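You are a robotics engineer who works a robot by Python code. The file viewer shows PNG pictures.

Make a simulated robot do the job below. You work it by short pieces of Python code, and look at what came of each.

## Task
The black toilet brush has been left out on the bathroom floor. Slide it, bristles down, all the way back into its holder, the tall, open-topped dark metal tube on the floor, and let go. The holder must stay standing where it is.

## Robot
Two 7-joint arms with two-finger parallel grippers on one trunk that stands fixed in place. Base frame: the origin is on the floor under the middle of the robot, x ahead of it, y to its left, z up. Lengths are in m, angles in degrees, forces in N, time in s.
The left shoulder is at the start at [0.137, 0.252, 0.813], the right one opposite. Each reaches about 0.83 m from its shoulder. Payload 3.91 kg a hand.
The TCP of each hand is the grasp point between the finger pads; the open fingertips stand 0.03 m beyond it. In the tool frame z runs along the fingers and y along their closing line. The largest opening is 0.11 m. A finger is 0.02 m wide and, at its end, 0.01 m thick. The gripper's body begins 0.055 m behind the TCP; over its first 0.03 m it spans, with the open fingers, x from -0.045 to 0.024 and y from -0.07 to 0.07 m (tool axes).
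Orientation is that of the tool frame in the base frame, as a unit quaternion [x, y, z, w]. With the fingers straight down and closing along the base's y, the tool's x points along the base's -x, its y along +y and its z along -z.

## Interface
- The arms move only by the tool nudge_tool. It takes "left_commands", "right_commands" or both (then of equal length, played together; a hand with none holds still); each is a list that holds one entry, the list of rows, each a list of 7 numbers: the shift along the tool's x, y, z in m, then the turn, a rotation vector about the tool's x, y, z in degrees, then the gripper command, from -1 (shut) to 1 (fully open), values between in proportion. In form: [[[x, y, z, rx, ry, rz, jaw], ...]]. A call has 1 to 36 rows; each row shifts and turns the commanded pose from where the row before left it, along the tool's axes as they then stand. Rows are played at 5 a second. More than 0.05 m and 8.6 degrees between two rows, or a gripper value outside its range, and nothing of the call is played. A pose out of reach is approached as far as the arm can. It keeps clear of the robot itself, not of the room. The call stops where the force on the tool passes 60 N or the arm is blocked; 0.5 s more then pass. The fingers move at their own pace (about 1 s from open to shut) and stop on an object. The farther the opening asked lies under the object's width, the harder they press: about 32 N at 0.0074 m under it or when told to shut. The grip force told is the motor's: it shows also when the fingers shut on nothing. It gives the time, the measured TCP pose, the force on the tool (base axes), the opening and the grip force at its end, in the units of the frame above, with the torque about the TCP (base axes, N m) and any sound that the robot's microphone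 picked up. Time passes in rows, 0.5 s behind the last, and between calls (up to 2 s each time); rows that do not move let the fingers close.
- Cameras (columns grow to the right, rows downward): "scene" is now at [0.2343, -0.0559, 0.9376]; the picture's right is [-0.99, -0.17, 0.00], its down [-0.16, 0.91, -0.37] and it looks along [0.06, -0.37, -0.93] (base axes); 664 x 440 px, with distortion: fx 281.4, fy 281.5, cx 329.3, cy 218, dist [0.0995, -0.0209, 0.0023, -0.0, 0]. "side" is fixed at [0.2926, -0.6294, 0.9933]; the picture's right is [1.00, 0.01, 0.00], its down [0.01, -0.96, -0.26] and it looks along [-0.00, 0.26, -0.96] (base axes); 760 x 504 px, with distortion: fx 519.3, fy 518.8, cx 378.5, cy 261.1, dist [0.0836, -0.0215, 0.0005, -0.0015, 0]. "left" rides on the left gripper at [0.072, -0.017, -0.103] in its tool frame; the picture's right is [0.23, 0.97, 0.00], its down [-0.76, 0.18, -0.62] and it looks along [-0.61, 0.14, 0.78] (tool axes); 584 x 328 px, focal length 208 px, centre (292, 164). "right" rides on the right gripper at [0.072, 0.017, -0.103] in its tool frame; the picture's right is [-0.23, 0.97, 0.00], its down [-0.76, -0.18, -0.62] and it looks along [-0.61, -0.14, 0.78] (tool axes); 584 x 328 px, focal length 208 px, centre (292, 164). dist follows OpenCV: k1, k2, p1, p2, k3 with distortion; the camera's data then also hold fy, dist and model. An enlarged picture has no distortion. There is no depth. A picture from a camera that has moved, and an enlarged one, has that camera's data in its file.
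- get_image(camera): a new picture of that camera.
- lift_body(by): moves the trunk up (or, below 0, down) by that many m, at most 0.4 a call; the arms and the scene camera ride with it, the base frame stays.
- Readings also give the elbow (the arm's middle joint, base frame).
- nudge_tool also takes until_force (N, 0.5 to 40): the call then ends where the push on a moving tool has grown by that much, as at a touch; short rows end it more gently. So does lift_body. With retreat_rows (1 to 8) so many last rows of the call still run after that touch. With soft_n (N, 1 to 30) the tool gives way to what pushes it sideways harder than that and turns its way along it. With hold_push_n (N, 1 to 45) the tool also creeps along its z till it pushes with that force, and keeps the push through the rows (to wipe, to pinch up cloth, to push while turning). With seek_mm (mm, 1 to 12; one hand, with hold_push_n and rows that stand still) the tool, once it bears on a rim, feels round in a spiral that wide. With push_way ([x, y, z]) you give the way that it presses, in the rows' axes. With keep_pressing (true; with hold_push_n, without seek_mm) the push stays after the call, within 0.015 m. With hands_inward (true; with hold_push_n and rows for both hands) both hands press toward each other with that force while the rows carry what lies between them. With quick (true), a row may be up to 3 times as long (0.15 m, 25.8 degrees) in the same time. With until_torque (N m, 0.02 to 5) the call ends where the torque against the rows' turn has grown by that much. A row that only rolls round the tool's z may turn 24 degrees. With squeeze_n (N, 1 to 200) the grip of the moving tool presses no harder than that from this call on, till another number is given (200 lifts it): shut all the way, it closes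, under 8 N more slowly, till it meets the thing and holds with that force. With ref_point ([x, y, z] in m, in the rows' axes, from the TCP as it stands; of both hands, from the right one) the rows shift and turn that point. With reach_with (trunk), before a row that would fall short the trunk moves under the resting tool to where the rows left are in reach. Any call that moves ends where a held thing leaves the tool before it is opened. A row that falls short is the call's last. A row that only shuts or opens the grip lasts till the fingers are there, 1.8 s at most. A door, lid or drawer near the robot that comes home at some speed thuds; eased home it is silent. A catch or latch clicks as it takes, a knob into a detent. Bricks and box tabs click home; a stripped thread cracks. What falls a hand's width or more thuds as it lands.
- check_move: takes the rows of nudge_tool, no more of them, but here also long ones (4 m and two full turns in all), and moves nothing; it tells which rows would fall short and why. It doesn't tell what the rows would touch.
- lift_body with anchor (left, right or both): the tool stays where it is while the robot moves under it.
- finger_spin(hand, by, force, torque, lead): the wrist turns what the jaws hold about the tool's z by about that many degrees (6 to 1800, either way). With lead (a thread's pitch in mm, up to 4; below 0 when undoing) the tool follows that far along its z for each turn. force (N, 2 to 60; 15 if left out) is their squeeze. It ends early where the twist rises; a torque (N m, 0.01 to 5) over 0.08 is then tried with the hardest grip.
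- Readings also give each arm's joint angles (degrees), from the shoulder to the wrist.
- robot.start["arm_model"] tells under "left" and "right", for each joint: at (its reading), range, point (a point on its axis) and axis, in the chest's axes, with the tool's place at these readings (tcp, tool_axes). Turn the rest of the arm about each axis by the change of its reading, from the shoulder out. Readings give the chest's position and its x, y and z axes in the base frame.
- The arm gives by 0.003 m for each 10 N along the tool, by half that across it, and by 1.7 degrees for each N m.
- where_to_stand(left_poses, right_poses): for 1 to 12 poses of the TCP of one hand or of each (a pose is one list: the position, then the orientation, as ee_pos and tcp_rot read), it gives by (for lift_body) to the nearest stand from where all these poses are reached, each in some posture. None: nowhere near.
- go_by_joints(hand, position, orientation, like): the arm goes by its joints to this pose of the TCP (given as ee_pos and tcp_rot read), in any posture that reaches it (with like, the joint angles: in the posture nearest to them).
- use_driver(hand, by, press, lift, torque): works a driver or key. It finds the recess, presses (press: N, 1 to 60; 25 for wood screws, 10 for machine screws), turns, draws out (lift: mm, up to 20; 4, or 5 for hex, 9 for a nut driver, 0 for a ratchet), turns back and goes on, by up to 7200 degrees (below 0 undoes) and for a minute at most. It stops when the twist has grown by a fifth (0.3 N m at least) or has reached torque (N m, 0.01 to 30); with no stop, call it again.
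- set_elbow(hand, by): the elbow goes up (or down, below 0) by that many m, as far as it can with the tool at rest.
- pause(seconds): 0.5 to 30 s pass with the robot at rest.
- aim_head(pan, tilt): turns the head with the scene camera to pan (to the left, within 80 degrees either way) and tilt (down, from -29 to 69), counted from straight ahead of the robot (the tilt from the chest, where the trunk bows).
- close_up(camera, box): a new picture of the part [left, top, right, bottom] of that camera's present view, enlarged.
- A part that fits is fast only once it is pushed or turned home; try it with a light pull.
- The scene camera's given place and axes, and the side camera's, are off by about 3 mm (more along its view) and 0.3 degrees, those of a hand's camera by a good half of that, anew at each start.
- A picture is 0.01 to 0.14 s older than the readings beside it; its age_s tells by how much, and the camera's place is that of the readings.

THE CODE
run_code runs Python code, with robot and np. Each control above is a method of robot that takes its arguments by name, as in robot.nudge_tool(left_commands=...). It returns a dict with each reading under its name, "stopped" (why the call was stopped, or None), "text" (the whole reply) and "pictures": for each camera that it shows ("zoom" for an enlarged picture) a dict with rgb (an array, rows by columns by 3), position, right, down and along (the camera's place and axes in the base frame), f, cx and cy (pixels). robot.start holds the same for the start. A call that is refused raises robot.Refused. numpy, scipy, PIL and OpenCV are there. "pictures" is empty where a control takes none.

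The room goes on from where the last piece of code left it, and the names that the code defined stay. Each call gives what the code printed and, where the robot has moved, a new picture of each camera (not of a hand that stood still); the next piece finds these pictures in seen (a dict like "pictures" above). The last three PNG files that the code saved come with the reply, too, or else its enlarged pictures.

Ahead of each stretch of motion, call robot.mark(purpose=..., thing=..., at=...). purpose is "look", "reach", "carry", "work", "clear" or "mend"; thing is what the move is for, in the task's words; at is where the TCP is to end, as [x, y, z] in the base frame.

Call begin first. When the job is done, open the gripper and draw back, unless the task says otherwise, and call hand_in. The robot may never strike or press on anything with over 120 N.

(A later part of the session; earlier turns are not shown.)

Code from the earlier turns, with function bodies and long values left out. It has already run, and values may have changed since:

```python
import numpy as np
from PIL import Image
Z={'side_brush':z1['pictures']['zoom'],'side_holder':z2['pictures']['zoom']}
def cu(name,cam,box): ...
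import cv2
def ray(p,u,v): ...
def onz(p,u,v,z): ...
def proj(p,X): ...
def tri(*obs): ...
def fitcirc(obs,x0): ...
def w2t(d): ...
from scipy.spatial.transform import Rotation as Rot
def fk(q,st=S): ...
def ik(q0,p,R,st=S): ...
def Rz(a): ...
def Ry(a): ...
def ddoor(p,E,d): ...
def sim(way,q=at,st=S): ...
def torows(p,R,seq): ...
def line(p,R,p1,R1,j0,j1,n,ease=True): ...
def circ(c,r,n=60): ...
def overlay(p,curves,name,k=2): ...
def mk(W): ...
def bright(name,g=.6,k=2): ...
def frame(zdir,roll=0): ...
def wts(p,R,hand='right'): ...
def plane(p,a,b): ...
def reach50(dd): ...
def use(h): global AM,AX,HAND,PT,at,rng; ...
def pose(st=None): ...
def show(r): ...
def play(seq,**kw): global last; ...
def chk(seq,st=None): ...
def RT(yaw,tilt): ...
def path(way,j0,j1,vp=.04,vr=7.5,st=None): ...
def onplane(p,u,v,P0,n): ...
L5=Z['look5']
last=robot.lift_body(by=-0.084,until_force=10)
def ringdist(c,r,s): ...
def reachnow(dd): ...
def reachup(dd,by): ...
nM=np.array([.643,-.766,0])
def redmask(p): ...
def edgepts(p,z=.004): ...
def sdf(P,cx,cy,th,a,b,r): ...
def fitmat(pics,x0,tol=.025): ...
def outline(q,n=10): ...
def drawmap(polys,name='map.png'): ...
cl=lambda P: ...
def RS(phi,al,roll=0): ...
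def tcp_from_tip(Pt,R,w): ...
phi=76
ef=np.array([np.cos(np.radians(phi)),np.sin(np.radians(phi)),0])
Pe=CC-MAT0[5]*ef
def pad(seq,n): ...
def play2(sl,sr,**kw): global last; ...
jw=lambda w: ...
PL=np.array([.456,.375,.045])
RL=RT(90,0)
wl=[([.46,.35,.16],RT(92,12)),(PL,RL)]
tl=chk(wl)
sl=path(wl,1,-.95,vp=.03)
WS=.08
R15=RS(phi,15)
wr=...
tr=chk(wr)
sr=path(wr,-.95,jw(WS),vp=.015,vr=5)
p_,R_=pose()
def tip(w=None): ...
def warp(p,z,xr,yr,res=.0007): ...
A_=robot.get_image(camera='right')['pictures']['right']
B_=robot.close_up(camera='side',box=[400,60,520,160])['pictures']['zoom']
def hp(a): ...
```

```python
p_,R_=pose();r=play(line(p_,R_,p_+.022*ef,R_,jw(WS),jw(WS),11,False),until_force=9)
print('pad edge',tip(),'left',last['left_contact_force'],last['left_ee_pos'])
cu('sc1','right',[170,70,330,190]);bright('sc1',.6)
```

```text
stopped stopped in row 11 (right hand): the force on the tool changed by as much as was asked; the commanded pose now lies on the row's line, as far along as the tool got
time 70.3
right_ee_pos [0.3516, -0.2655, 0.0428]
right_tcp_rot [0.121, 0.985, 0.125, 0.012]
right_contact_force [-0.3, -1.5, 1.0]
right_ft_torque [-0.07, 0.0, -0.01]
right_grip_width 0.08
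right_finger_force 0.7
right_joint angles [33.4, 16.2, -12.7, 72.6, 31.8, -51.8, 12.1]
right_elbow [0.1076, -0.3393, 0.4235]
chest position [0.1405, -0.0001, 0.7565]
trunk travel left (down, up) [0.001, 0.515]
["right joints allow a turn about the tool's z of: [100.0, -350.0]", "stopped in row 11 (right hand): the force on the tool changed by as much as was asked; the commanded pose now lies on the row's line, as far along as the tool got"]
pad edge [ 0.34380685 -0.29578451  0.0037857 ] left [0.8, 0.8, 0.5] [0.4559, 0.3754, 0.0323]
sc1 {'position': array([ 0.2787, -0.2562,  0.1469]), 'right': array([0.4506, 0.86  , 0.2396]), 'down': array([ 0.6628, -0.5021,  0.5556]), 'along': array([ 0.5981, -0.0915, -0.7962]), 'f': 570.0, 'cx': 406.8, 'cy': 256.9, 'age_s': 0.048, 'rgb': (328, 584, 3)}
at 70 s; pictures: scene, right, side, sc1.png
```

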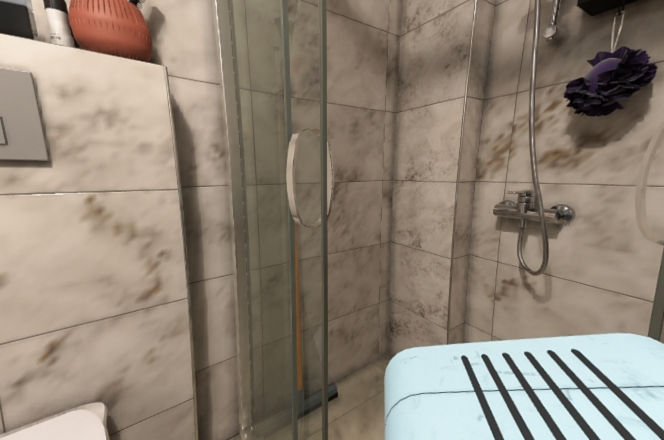

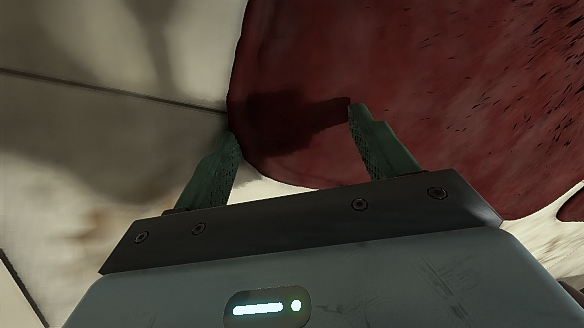

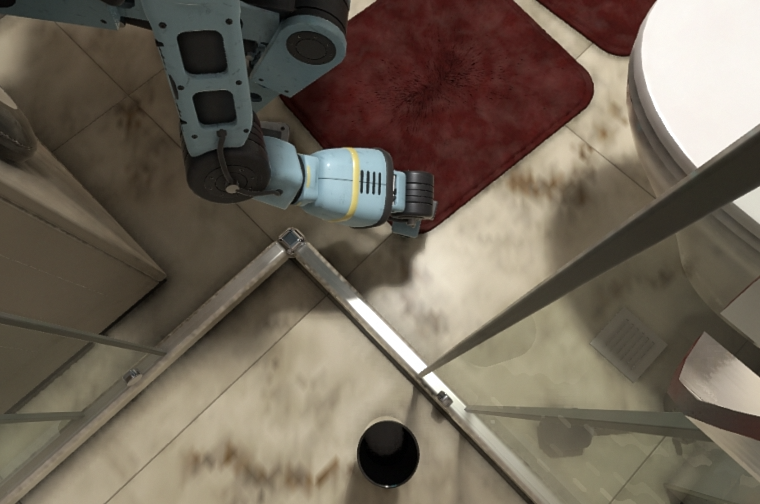

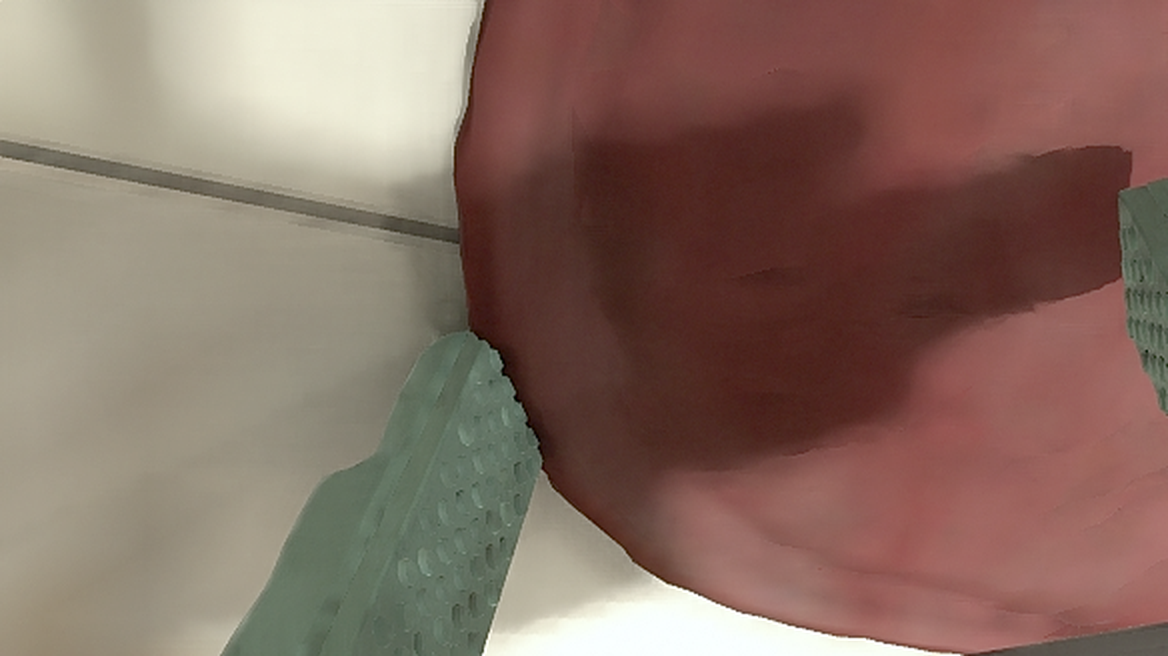

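```python
def scoop(P0,a0,dP,a1,n,w=WS):
    return [(tcp_from_tip(P0+t*np.array(dP),RS(phi,a0+t*(a1-a0)),w),RS(phi,a0+t*(a1-a0)),jw(w)) for t in np.linspace(0,1,n+1)[1:]]
p_,R_=pose();T0=tip()
seq=[(p_,R_,jw(WS))]*2+scoop(T0,14.5,[0,0,.02],24,7)
r=play(seq,hold_push_n=7,push_way=[float(x) for x in RS(phi,19).T@ef],keep_pressing=True)
print('pad edge',tip(),'left',last['left_contact_force'],last['left_ee_pos'])
cu('sc2','right',[170,70,330,190]);bright('sc2',.6)
```

```text
stopped None
time 72.6
right_ee_pos [0.3538, -0.2562, 0.0668]
right_tcp_rot [0.118, 0.97, 0.212, 0.028]
right_contact_force [0.3, -0.3, 0.0]
right_ft_torque [0.02, 0.0, -0.02]
right_grip_width 0.0799
right_finger_force 0.2
right_joint angles [30.9, 18.7, -11.1, 76.6, 46.6, -51.6, 3.4]
right_elbow [0.0924, -0.3531, 0.4299]
chest position [0.1406, -0.0002, 0.7565]
trunk travel left (down, up) [0.001, 0.515]
["right joints allow a turn about the tool's z of: [130.0, -360.0]"]
pad edge [ 0.34826255 -0.27931558  0.02285675] left [1.0, 2.3, 0.6] [0.4565, 0.3753, 0.0325]
sc2 {'position': array([ 0.2771, -0.2645,  0.1665]), 'right': array([0.4314, 0.8049, 0.4074]), 'down': array([ 0.6349, -0.5916,  0.4968]), 'along': array([ 0.641 ,  0.0444, -0.7663]), 'f': 570.0, 'cx': 406.8, 'cy': 256.9, 'age_s': 0.04, 'rgb': (328, 584, 3)}
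at 73 s; pictures: scene, right, side, sc2.png
```

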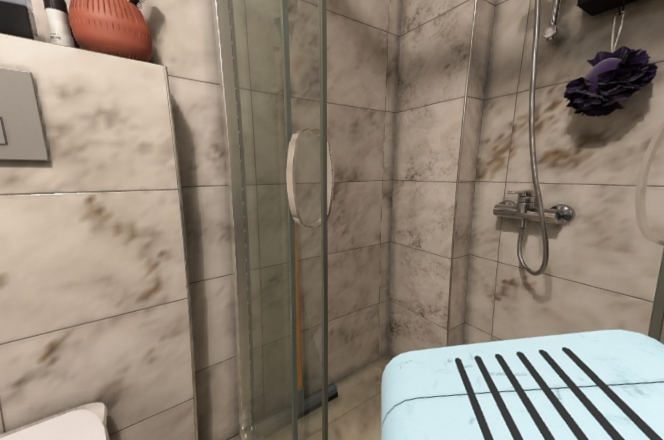

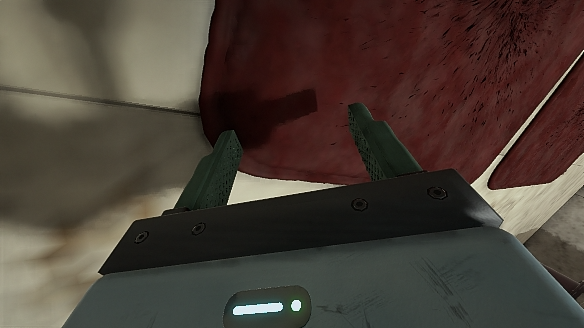

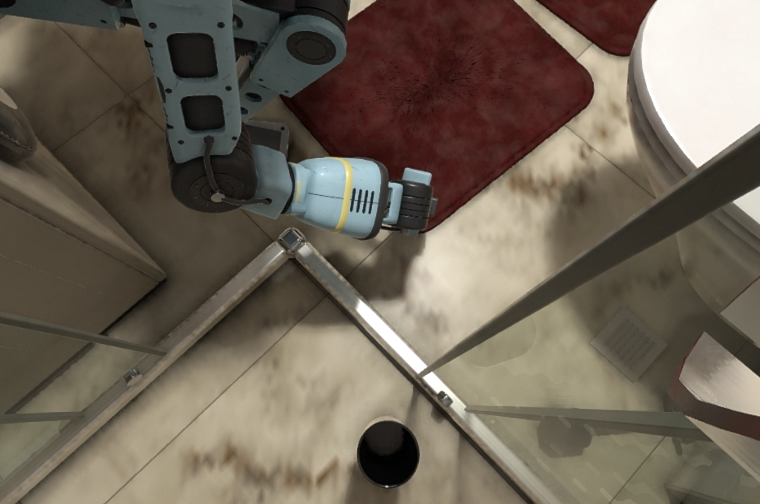

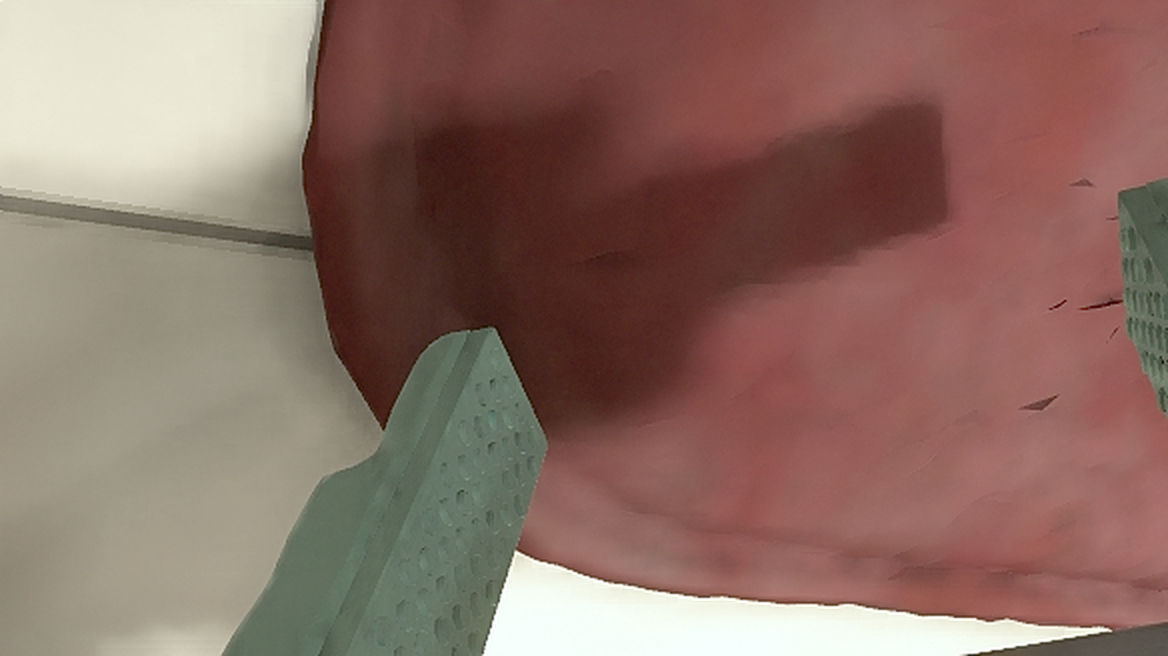

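```python
print('edge at tile line',onz(Z['sc0'],285.5,98,.004),onz(Z['sc1'],229.5,118.5,.004),onz(Z['sc2'],156,122,.004))
p_,R_=pose();last=robot.pause(seconds=.5);print(tip())
WS=.11;R9=RS(phi,9);Pt=np.array([.3438,-.2958,0])-.008*ef
r=play([(tcp_from_tip(tip()+[0,0,.004]-.008*ef,RS(phi,21),.09),RS(phi,21),jw(.09)),(tcp_from_tip(Pt+[0,0,.026]+.005*ef,RS(phi,16),.10),RS(phi,16),jw(.10)),(tcp_from_tip(Pt+[0,0,.02],RS(phi,12),WS),RS(phi,12),1),(tcp_from_tip(Pt+[0,0,.012],R9,WS),R9,1),(tcp_from_tip(Pt+[0,0,.007],R9,WS),R9,1)])
p_,R_=pose();r=play(line(p_,R_,p_+[0,0,-.01],R_,1,1,8,False),until_force=2.5);print('pad edge',tip(),'upper',tip()+.11*pose()[1][:,1])
```

```text
edge at tile line [ 0.32092031 -0.29124513  0.004     ] [ 0.32090464 -0.28989069  0.004     ] [ 0.32309636 -0.29044541  0.004     ]
[ 0.34878714 -0.27650758  0.02286211]
stopped None
time 74.5
right_ee_pos [0.3552, -0.2544, 0.0456]
right_tcp_rot [0.12, 0.99, 0.078, 0.012]
right_contact_force [0.3, 0.3, 0.4]
right_ft_torque [0.03, 0.0, 0.0]
right_grip_width 0.1097
right_finger_force 0.0
right_joint angles [33.4, 14.0, -14.3, 75.2, 21.2, -54.7, 20.0]
right_elbow [0.1034, -0.3227, 0.4194]
chest position [0.1406, -0.0001, 0.7565]
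trunk travel left (down, up) [0.001, 0.515]
["right joints allow a turn about the tool's z of: [80.0, -320.0]"]
stopped stopped in row 7 (right hand): the force on the tool changed by as much as was asked; the commanded pose now lies on the row's line, as far along as the tool got
time 76.4
right_ee_pos [0.3557, -0.2543, 0.0389]
right_tcp_rot [0.12, 0.99, 0.078, 0.011]
right_contact_force [1.2, -0.5, 1.1]
right_ft_torque [0.0, -0.01, 0.03]
right_grip_width 0.1097
right_finger_force 0.0
right_joint angles [34.2, 13.7, -14.5, 73.2, 21.5, -53.5, 19.3]
right_elbow [0.1083, -0.3252, 0.4188]
chest position [0.1406, -0.0001, 0.7565]
trunk travel left (down, up) [0.001, 0.515]
["right joints allow a turn about the tool's z of: [80.0, -320.0]", "stopped in row 7 (right hand): the force on the tool changed by as much as was asked; the commanded pose now lies on the row's line, as far along as the tool got"]
pad edge [ 0.34398502 -0.3023537   0.00066227] upper [ 0.36991398 -0.196857    0.0179289 ]
at 76 s; pictures: scene, right, side
```

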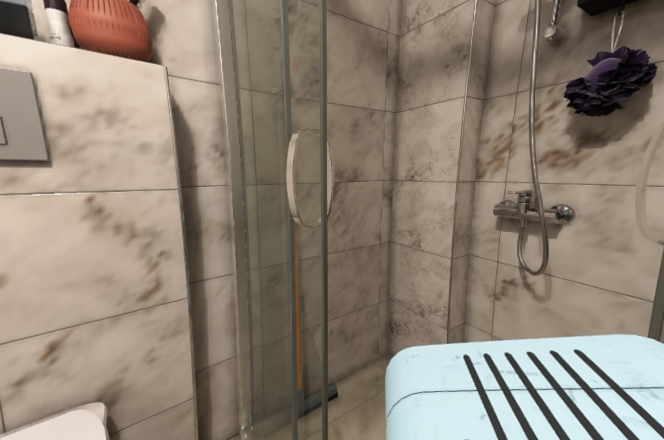

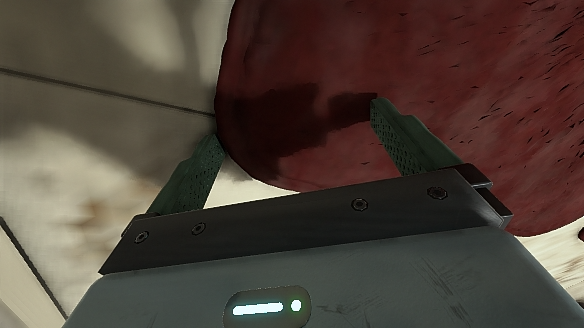

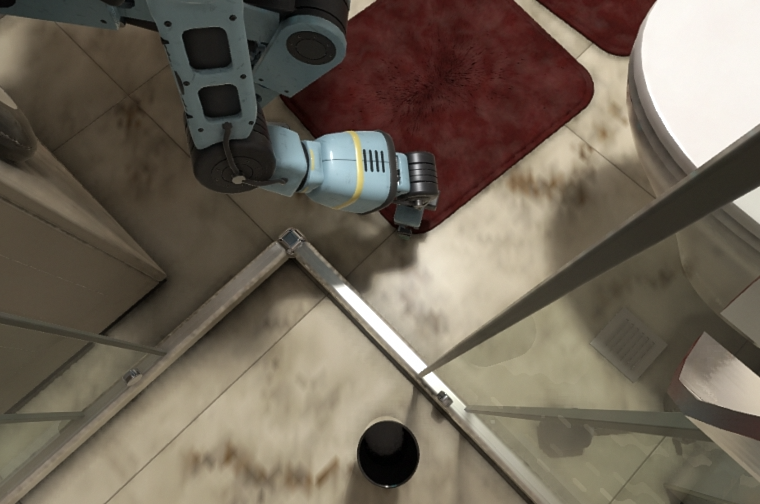

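```python
def step(dP,j,n=1,still=2,dR=None,ref=None,**kw):
    global last
    p,R=pose();rv=np.zeros(3) if dR is None else R.T@np.array(dR,float)/n
    rows=[];Rc=R
    for i in range(n):
        rows.append([float(x) for x in np.r_[Rc.T@np.array(dP)/n,rv,j]]);Rc=Rc@Rot.from_rotvec(np.radians(rv)).as_matrix()
    rows+=[[0,0,0,0,0,0,j]]*still
    if ref is not None:kw['ref_point']=[float(x) for x in ref]
    last=robot.nudge_tool(**{HAND+'_commands':[rows]},**kw)
    F=np.array(last[HAND+'_contact_force']);print(last['stopped'],'tip',np.round(tip(),4),'F',F,'push %.1f'%(-F@ef),'tq',last[HAND+'_ft_torque'],'left',last['left_contact_force'],last['left_ee_pos'],[l for l in last['text'].split('\n') if 'heard' in l]);return F
F=step(.005*ef+[0,0,.0004],1,2)
for i in range(5):
    if -F@ef>8:break
    F=step(.0015*ef,1)
cu('sc3','right',[150,70,310,190]);bright('sc3',.6)
```

```text
None tip [ 0.3454 -0.297   0.0019] F [-0.9 -1.1  0.2] push 1.3 tq [-0.07, 0.05, -0.05] left [-0.5, 0.4, -0.3] [0.4566, 0.3753, 0.0325] []
None tip [ 0.3443 -0.2971  0.0022] F [-0.8 -3.7  0.7] push 3.8 tq [-0.15, 0.04, -0.01] left [-1.3, 1.3, 0.5] [0.4565, 0.3754, 0.0326] []
None tip [ 0.3453 -0.2956  0.0015] F [-0.8 -4.   1.3] push 4.1 tq [-0.21, 0.09, -0.06] left [0.0, 0.0, 1.1] [0.4566, 0.3755, 0.0327] []
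None tip [ 0.3449 -0.2958  0.0024] F [-0.5 -6.1  0.4] push 6.0 tq [-0.24, 0.01, -0.04] left [0.7, 0.7, 1.4] [0.4567, 0.3758, 0.0328] []
None tip [ 0.3448 -0.2954  0.0025] F [-2.1 -6.6  0. ] push 6.9 tq [-0.26, 0.04, -0.06] left [-0.3, 2.1, 0.8] [0.4567, 0.3758, 0.0328] []
None tip [ 0.3457 -0.2954  0.0033] F [-1.7 -7.8  0.3] push 8.0 tq [-0.29, 0.03, -0.05] left [0.5, 3.7, 2.6] [0.457, 0.3761, 0.0325] []
sc3 {'position': array([ 0.2871, -0.2254,  0.1445]), 'right': array([0.4535, 0.8805, 0.138 ]), 'down': array([ 0.6731, -0.4399,  0.5944]), 'along': array([ 0.5841, -0.1766, -0.7922]), 'f': 570.0, 'cx': 461.5, 'cy': 256.9, 'age_s': 0.05, 'rgb': (328, 584, 3)}
at 81 s; pictures: scene, right, side, sc3.png
```

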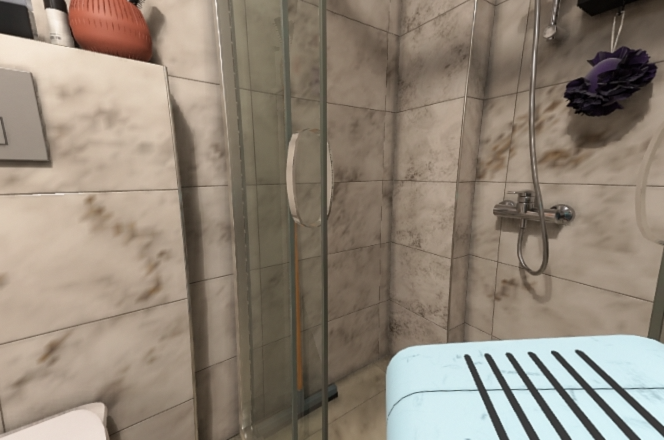

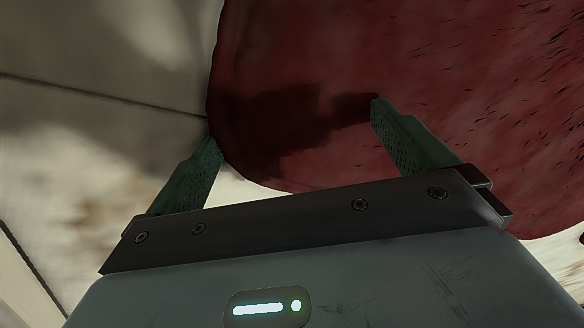

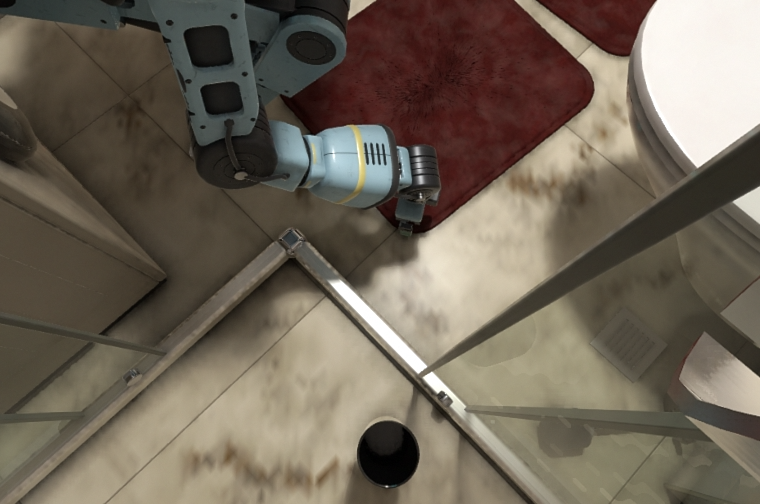

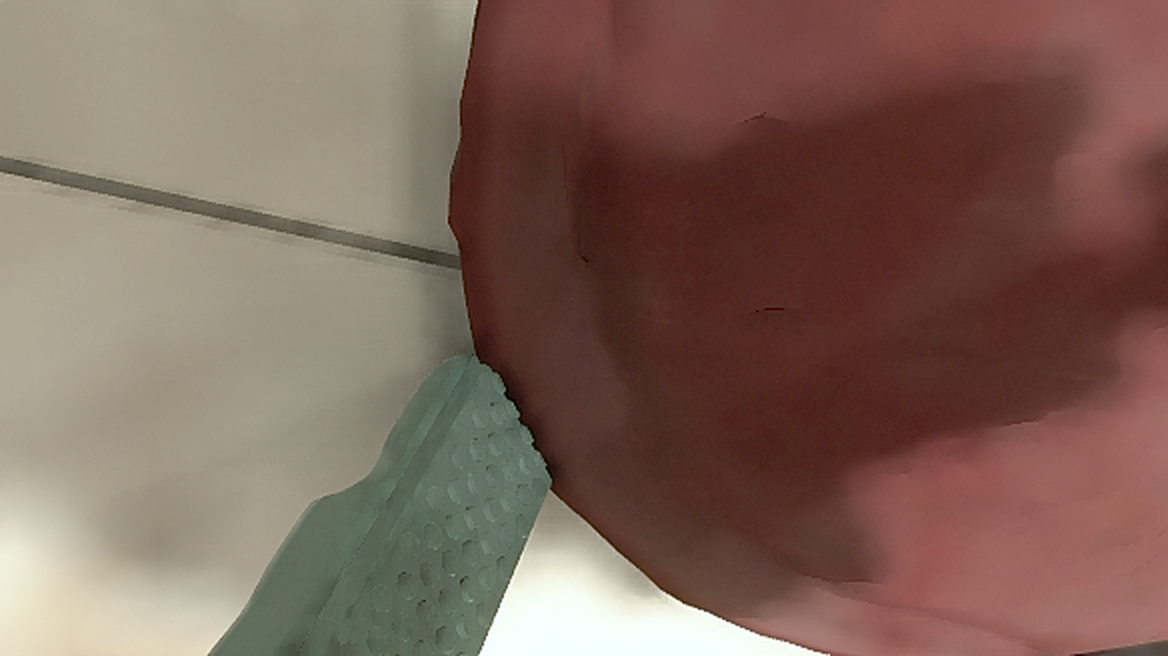

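```python
for i in range(3):
    F=step((.003 if i==0 else .001)*ef+[0,0,.003],1,1,3)
    if -F@ef<3:break
cu('sc4','right',[150,70,310,190]);bright('sc4',.6)
```

```text
None tip [ 0.345  -0.2906  0.0063] F [-1.3 -7.   0.9] push 7.1 tq [-0.24, 0.05, -0.04] left [0.9, 3.5, 2.0] [0.4572, 0.3766, 0.0329] []
None tip [ 0.3461 -0.2868  0.0082] F [ 0.  -4.4  0.8] push 4.3 tq [-0.19, 0.02, -0.01] left [0.0, 3.6, 2.3] [0.4562, 0.3755, 0.0332] []
None tip [ 0.3473 -0.2838  0.0111] F [0.3 0.2 0.8] push -0.3 tq [0.0, -0.03, 0.0] left [0.1, 4.0, 2.1] [0.4562, 0.3755, 0.0332] []
sc4 {'position': array([ 0.2888, -0.218 ,  0.1542]), 'right': array([0.4495, 0.8798, 0.1546]), 'down': array([ 0.6716, -0.447 ,  0.5908]), 'along': array([ 0.5889, -0.1617, -0.7918]), 'f': 570.0, 'cx': 461.5, 'cy': 256.9, 'age_s': 0.041, 'rgb': (328, 584, 3)}
at 84 s; pictures: scene, right, side, sc4.png
```

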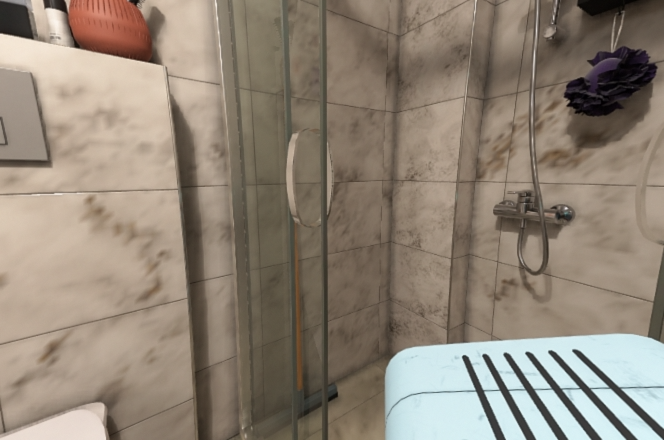

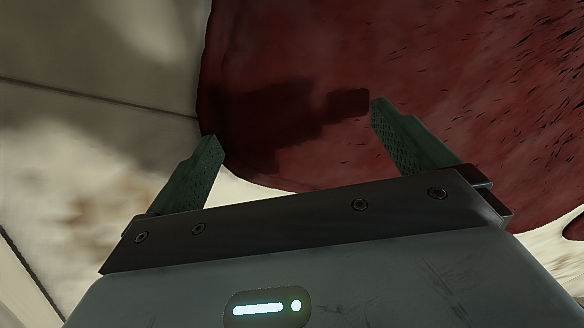

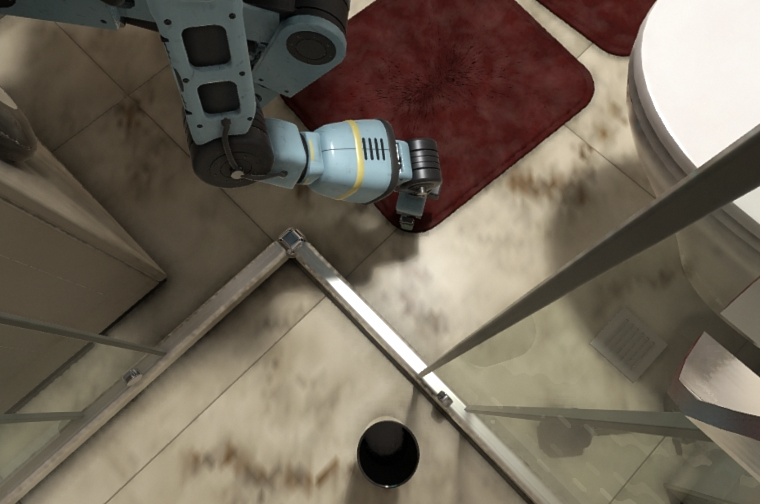

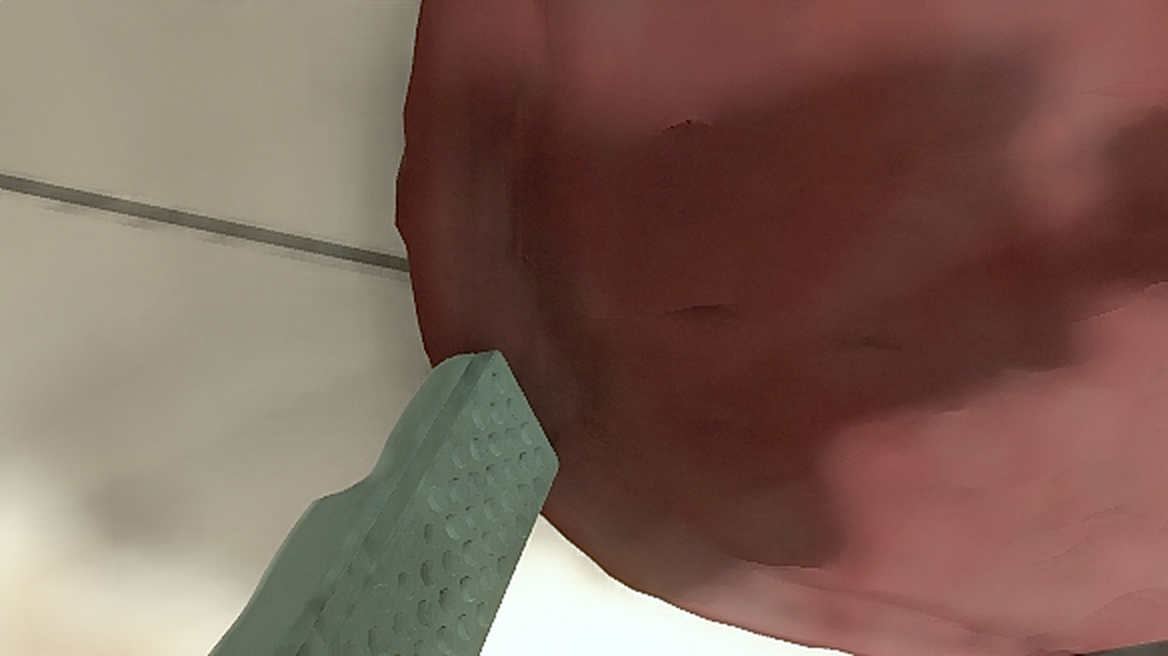

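```python
R10=RS(phi,10);Pt=np.array([.3438,-.2958,0])-.008*ef
r=play([(tcp_from_tip(Pt+.01*ef+[0,0,.012],R10,WS),R10,1),(tcp_from_tip(Pt+[0,0,.008],R10,WS),R10,1),(tcp_from_tip(Pt+[0,0,.004],R10,WS),R10,1),(tcp_from_tip(Pt+[0,0,.002],R10,WS),R10,1)]);print(tip())
dn=[float(x) for x in R10.T@[0,0,-1]]
F=step([0,0,0],1,1,4,hold_push_n=7,push_way=dn,keep_pressing=True)
F=step(.010*ef,1,6,2,hold_push_n=7,push_way=dn,keep_pressing=True)
cu('sc5','right',[180,110,260,170]);bright('sc5',.6)
```

```text
stopped None
time 84.9
right_ee_pos [0.3539, -0.2569, 0.042]
right_tcp_rot [0.12, 0.989, 0.085, 0.01]
right_contact_force [-0.4, -0.2, 0.5]
right_ft_torque [-0.01, -0.01, -0.02]
right_grip_width 0.1097
right_finger_force 0.2
right_joint angles [33.9, 14.3, -14.1, 73.6, 23.2, -53.7, 18.2]
right_elbow [0.1043, -0.3267, 0.4212]
chest position [0.1405, -0.0002, 0.7565]
trunk travel left (down, up) [0.001, 0.515]
["right joints allow a turn about the tool's z of: [90.0, -320.0]"]
[ 0.34217764 -0.30440471  0.00308456]
None tip [ 0.3411 -0.3042  0.0016] F [-0.9  0.   6.6] push 0.2 tq [-0.37, 0.12, -0.04] left [1.0, 4.0, 1.6] [0.4562, 0.3755, 0.0332] []
None tip [ 0.3424 -0.2997  0.002 ] F [-3.3 -6.7  7.5] push 7.3 tq [-0.68, 0.22, -0.09] left [0.7, 2.8, 2.1] [0.4562, 0.3754, 0.0332] []
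sc5 {'position': array([ 0.2847, -0.2316,  0.144 ]), 'right': array([0.4551, 0.8795, 0.1393]), 'down': array([ 0.6749, -0.4426,  0.5905]), 'along': array([ 0.581 , -0.1747, -0.795 ]), 'f': 1139.9, 'cx': 685.6, 'cy': 295.2, 'age_s': 0.027, 'rgb': (328, 584, 3)}
at 88 s; pictures: scene, right, side, sc5.png
```

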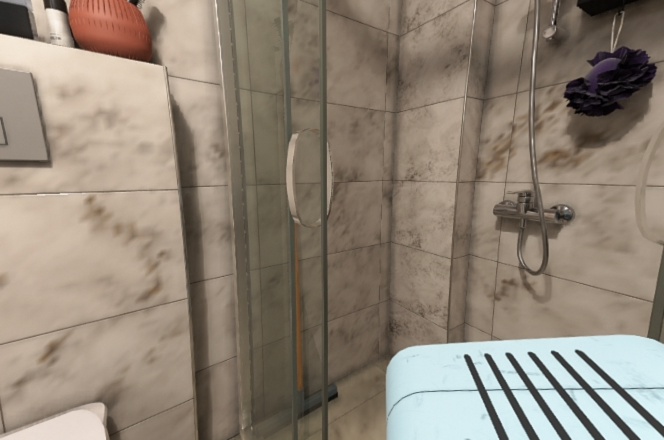

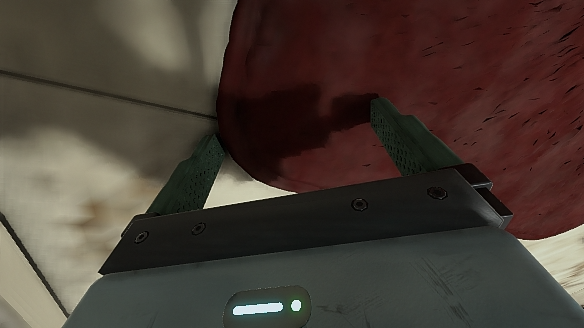

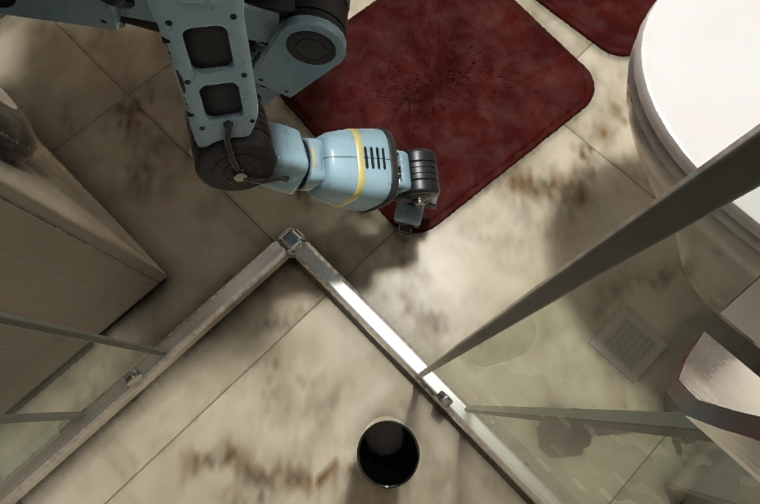

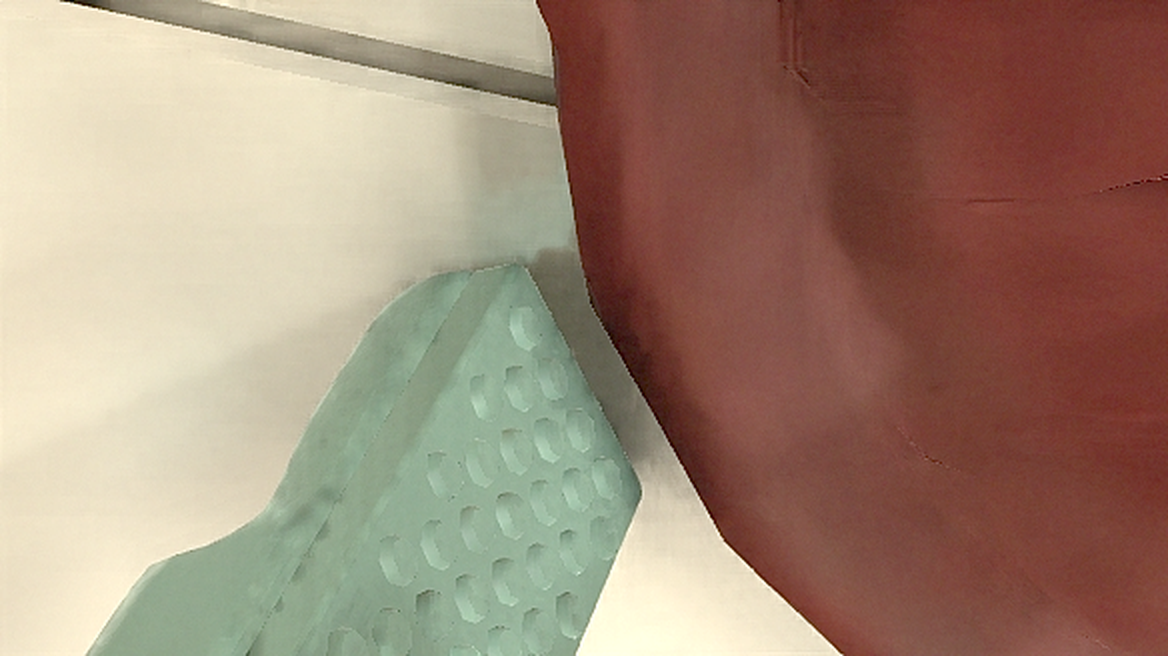

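```python
F=step(.011*ef,1,6,2,hold_push_n=8,push_way=dn,keep_pressing=True)
cu('sc6','right',[180,110,260,170]);bright('sc6',.6)
F=step([0,0,.005],1,2,3)
cu('sc7','right',[180,110,260,170]);bright('sc7',.6)
```

```text
None tip [ 0.3443 -0.2936  0.0013] F [ -4.  -14.5   6.7] push 15.0 tq [-0.86, 0.17, -0.16] left [0.5, 4.0, 1.6] [0.4573, 0.3772, 0.034] []
sc6 {'position': array([ 0.2884, -0.2243,  0.1422]), 'right': array([0.4553, 0.8812, 0.1274]), 'down': array([ 0.6767, -0.4354,  0.5937]), 'along': array([ 0.5785, -0.1841, -0.7945]), 'f': 1139.9, 'cx': 685.6, 'cy': 295.2, 'age_s': 0.054, 'rgb': (328, 584, 3)}
None tip [ 0.3446 -0.2895  0.0035] F [-2.  -6.7  0.2] push 7.0 tq [-0.29, 0.03, -0.06] left [0.3, 6.9, 2.1] [0.4568, 0.3787, 0.0339] []
sc7 {'position': array([ 0.2872, -0.2217,  0.1479]), 'right': array([0.454 , 0.8782, 0.1504]), 'down': array([ 0.6744, -0.449 ,  0.5862]), 'along': array([ 0.5823, -0.1647, -0.7961]), 'f': 1139.9, 'cx': 685.6, 'cy': 295.2, 'age_s': 0.051, 'rgb': (328, 584, 3)}
at 91 s; pictures: scene, right, side, sc6.png, sc7.png
```

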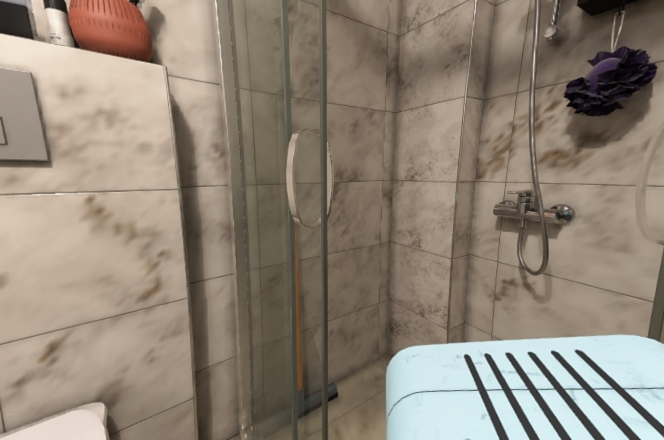

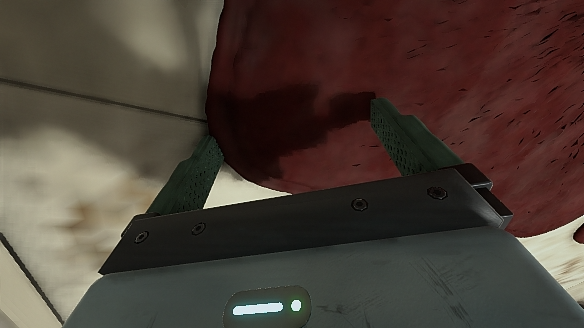

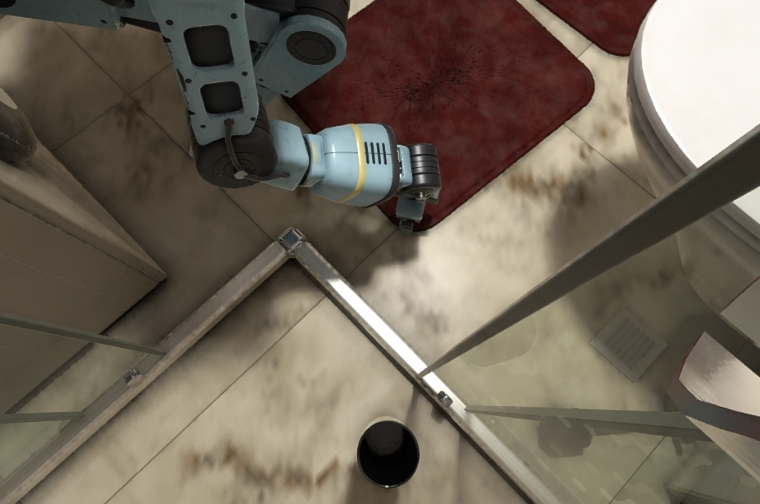

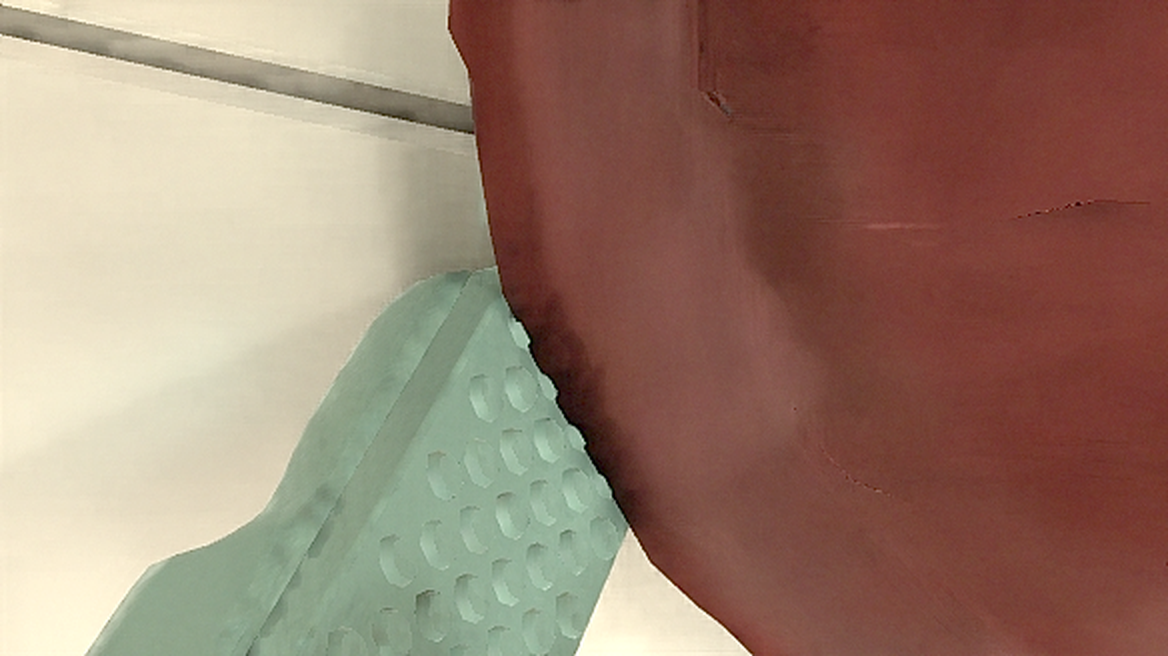

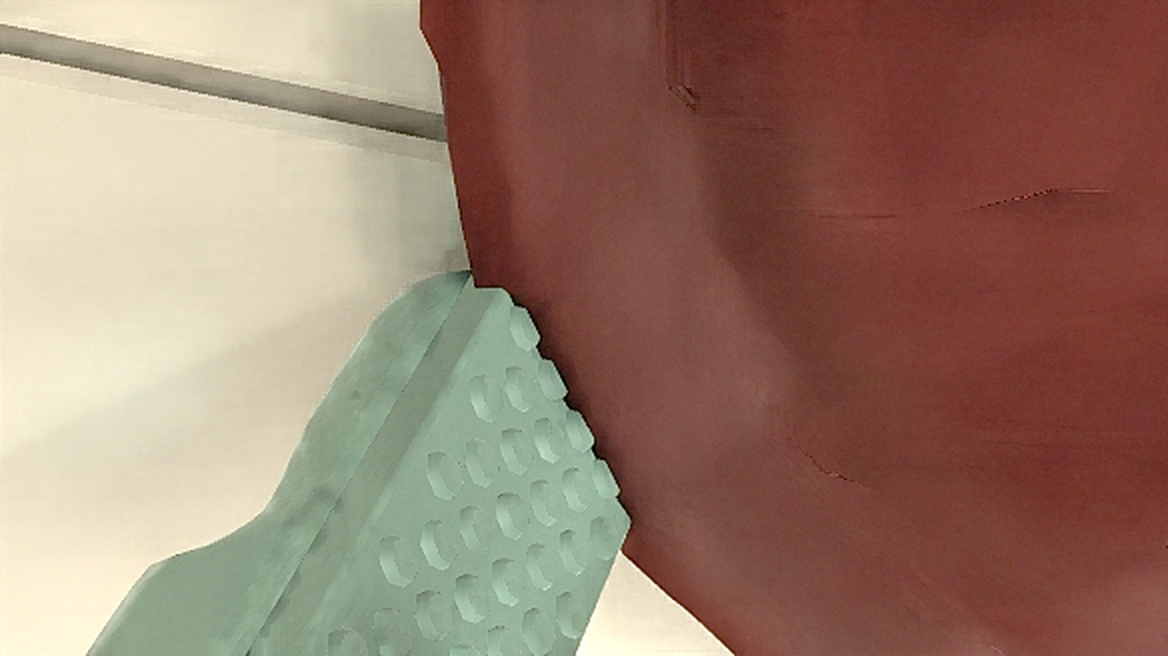

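```python
eu=np.array([.695,-.719,0]);ev=np.array([.719,.695,0]);UV=lambda u,v,z:u*eu+v*ev+np.array([0,0,z])
use('left');p_,R_=pose();RB=RS(134,75)
wl=[(p_+[0,0,.05],R_),([.40,.37,.2],RS(160,30)),(UV(-.135,.47,.275),RB)]
sim(wl+[(UV(-.2,.45,.25),RS(134,88))],q=np.array(last['left_joint angles']),st=last);tl=chk(wl+[(UV(-.2,.45,.25),RS(134,88))]);print(tl);sl=path(wl,-.95,.2,vp=.03)
use('right');p_,R_=pose();wr=[(p_-.008*ef+[0,0,.02],R_),(p_-.02*ef+[0,0,.12],R_)];sr=path(wr,1,1,vp=.02)
if tl.startswith('every'):
    robot.mark(purpose='mend',thing='box lid, as an aid to reach the brush',at=wl[-1][0].tolist())
    r=play2(sl,sr)
    Z['box1']=robot.get_image(camera='left')['pictures']['left'];bright('box1',.7)
```

```text
[0.457 0.379 0.084] [ 49.   6.  14.  66.   5. -68.  74.] err 0.000 elb [0.193 0.294 0.413] dL 0.881 dR 0.892 wr dR 0.960
[0.4  0.37 0.2 ] [  48.   11.    2.   85.   -2. -113.   65.] err 0.000 elb [0.186 0.314 0.415] dL 0.898 dR 0.913 wr dR 0.925
[0.244 0.424 0.275] [  31.   -6.   13.   96.  -69. -115.   21.] err 0.000 elb [0.085 0.223 0.416] dL 0.782 dR 0.851 wr dR 0.872
[0.185 0.457 0.25 ] [  27.   -3.   15.   84.  -72. -113.   30.] err 0.000 elb [0.066 0.243 0.42 ] dL 0.799 dR 0.877 wr dR 0.901
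every row is in reach
stopped None
time 93.3
left_ee_pos [0.3695, 0.3717, 0.2231]
left_tcp_rot [-0.493, 0.797, 0.294, -0.187]
left_contact_force [-0.3, 0.2, 0.4]
left_ft_torque [-0.05, 0.0, 0.0]
left_grip_width 0.0426
left_finger_force 0.1
left_joint angles [48.9, -6.7, 19.2, 88.1, -37.4, -115.2, 38.3]
left_elbow [0.1936, 0.2223, 0.41]
chest position [0.1405, -0.0001, 0.7568]
trunk travel left (down, up) [0.001, 0.515]
["left hand out of reach, approached as far as the arm can: row 10 (row 10: the arm would meet the robot's body; short by 0.006 m and 2.0 degrees)", "left joints allow a turn about the tool's z of: [210.0, 0.0]", "right joints allow a turn about the tool's z of: [80.0, -300.0]"]
stopped None
time 93.3
right_ee_pos [0.3516, -0.2585, 0.1616]
right_tcp_rot [0.122, 0.989, 0.084, 0.01]
right_contact_force [-1.1, -0.7, -0.1]
right_ft_torque [0.0, -0.02, -0.01]
right_grip_width 0.1099
right_finger_force 0.0
right_joint angles [24.3, 19.5, -10.3, 105.0, 22.6, -73.8, 26.5]
right_elbow [0.0578, -0.3586, 0.4423]
chest position [0.1405, -0.0001, 0.7568]
trunk travel left (down, up) [0.001, 0.515]
["left hand out of reach, approached as far as the arm can: row 10 (row 10: the arm would meet the robot's body; short by 0.006 m and 2.0 degrees)", "left joints allow a turn about the tool's z of: [210.0, 0.0]", "right joints allow a turn about the tool's z of: [80.0, -300.0]"]
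at 93 s; pictures: scene, right, left, side, box1.png
```

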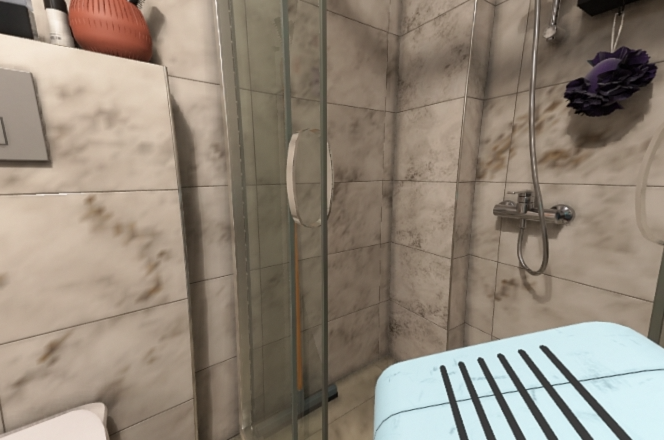

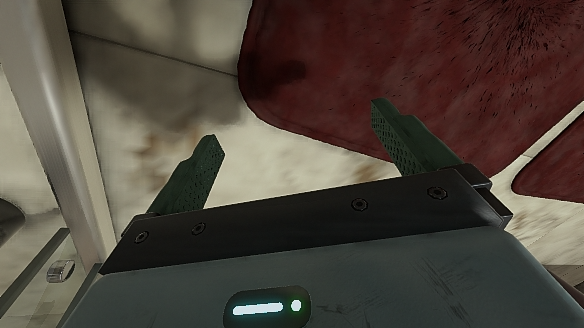

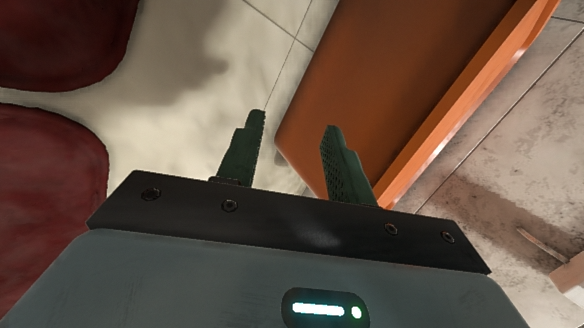

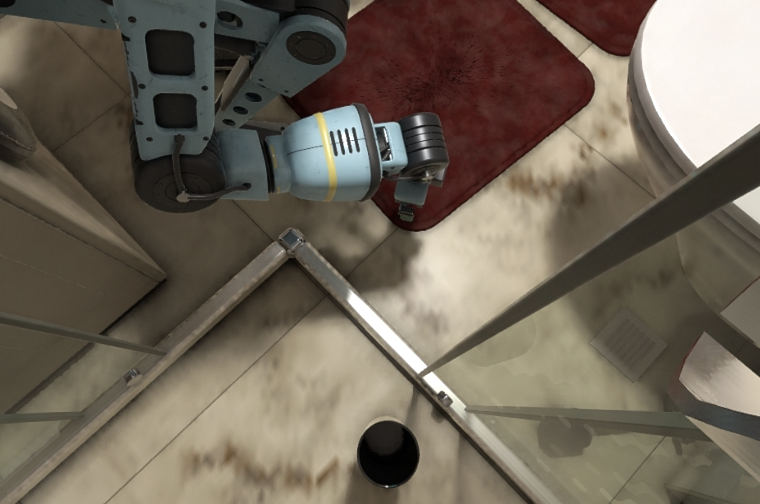

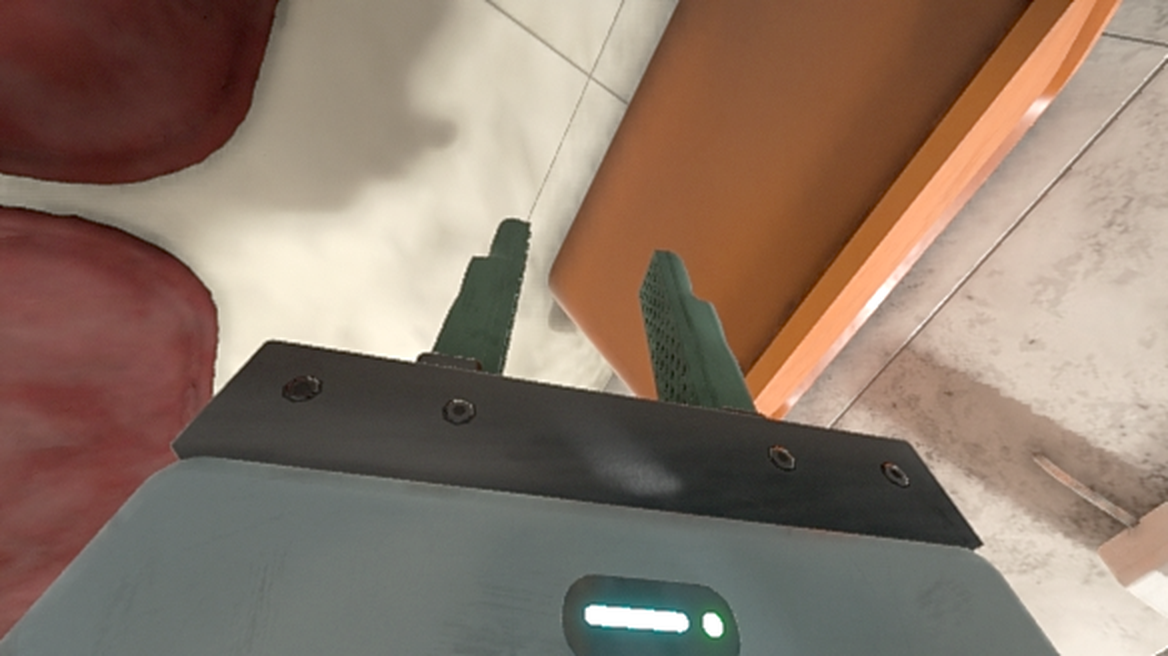

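```python
use('left')
cu('box2','left',[350,0,584,215]);bright('box2',.7)
a=Z['look5']['rgb'][100:185,310:584];Image.fromarray(a).resize((274*5,85*5),Image.LANCZOS).save('crop.png')
def line2(obs):
    N=[];C=[]
    for p,a_,b_ in obs:n,c=plane(p,a_,b_);N.append(n);C.append(c)
    out=[]
    for v in (.3,.6):out.append(np.linalg.solve(np.array(N+[ev]),C+[v]))
    return [np.round([X@eu,X@ev,X[2]],4) for X in out]
print('rim lower edge',line2([(L5,(340,131),(570,118)),(Z['box1'],(373,186),(517,0))]))
print('rim upper edge',line2([(L5,(340,138),(570,126)),(Z['box1'],(378,202),(539,0))]))
print('floor edge',[np.round([X@eu,X@ev],4) for X in (onz(Z['box1'],276,138,0),onz(Z['box1'],339,0,0))])
for uv in [(324,142),(350,165),(520,169),(583,138)]:
    X=onz(L5,*uv,.262);print(np.round([X@eu,X@ev],3))
```

```text
box2 {'position': array([0.41  , 0.2724, 0.2907]), 'right': array([-0.7578,  0.1289,  0.6396]), 'down': array([0.5862, 0.5651, 0.5805]), 'along': array([-0.2867,  0.8148, -0.5038]), 'f': 318.1, 'cx': 138.5, 'cy': 250.2, 'age_s': 0.023, 'rgb': (328, 584, 3)}
rim lower edge [array([-0.2102,  0.3   ,  0.2352]), array([-0.2163,  0.6   ,  0.2328])]
rim upper edge [array([-0.2035,  0.3   ,  0.2515]), array([-0.2133,  0.6   ,  0.2518])]
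floor edge [array([-0.2539,  0.6206]), array([-0.2406,  0.3477])]
[-0.211  0.658]
[-0.435  0.648]
[-0.43   0.247]
[-0.227  0.243]
at 93 s; pictures: box2.png, crop.png
```

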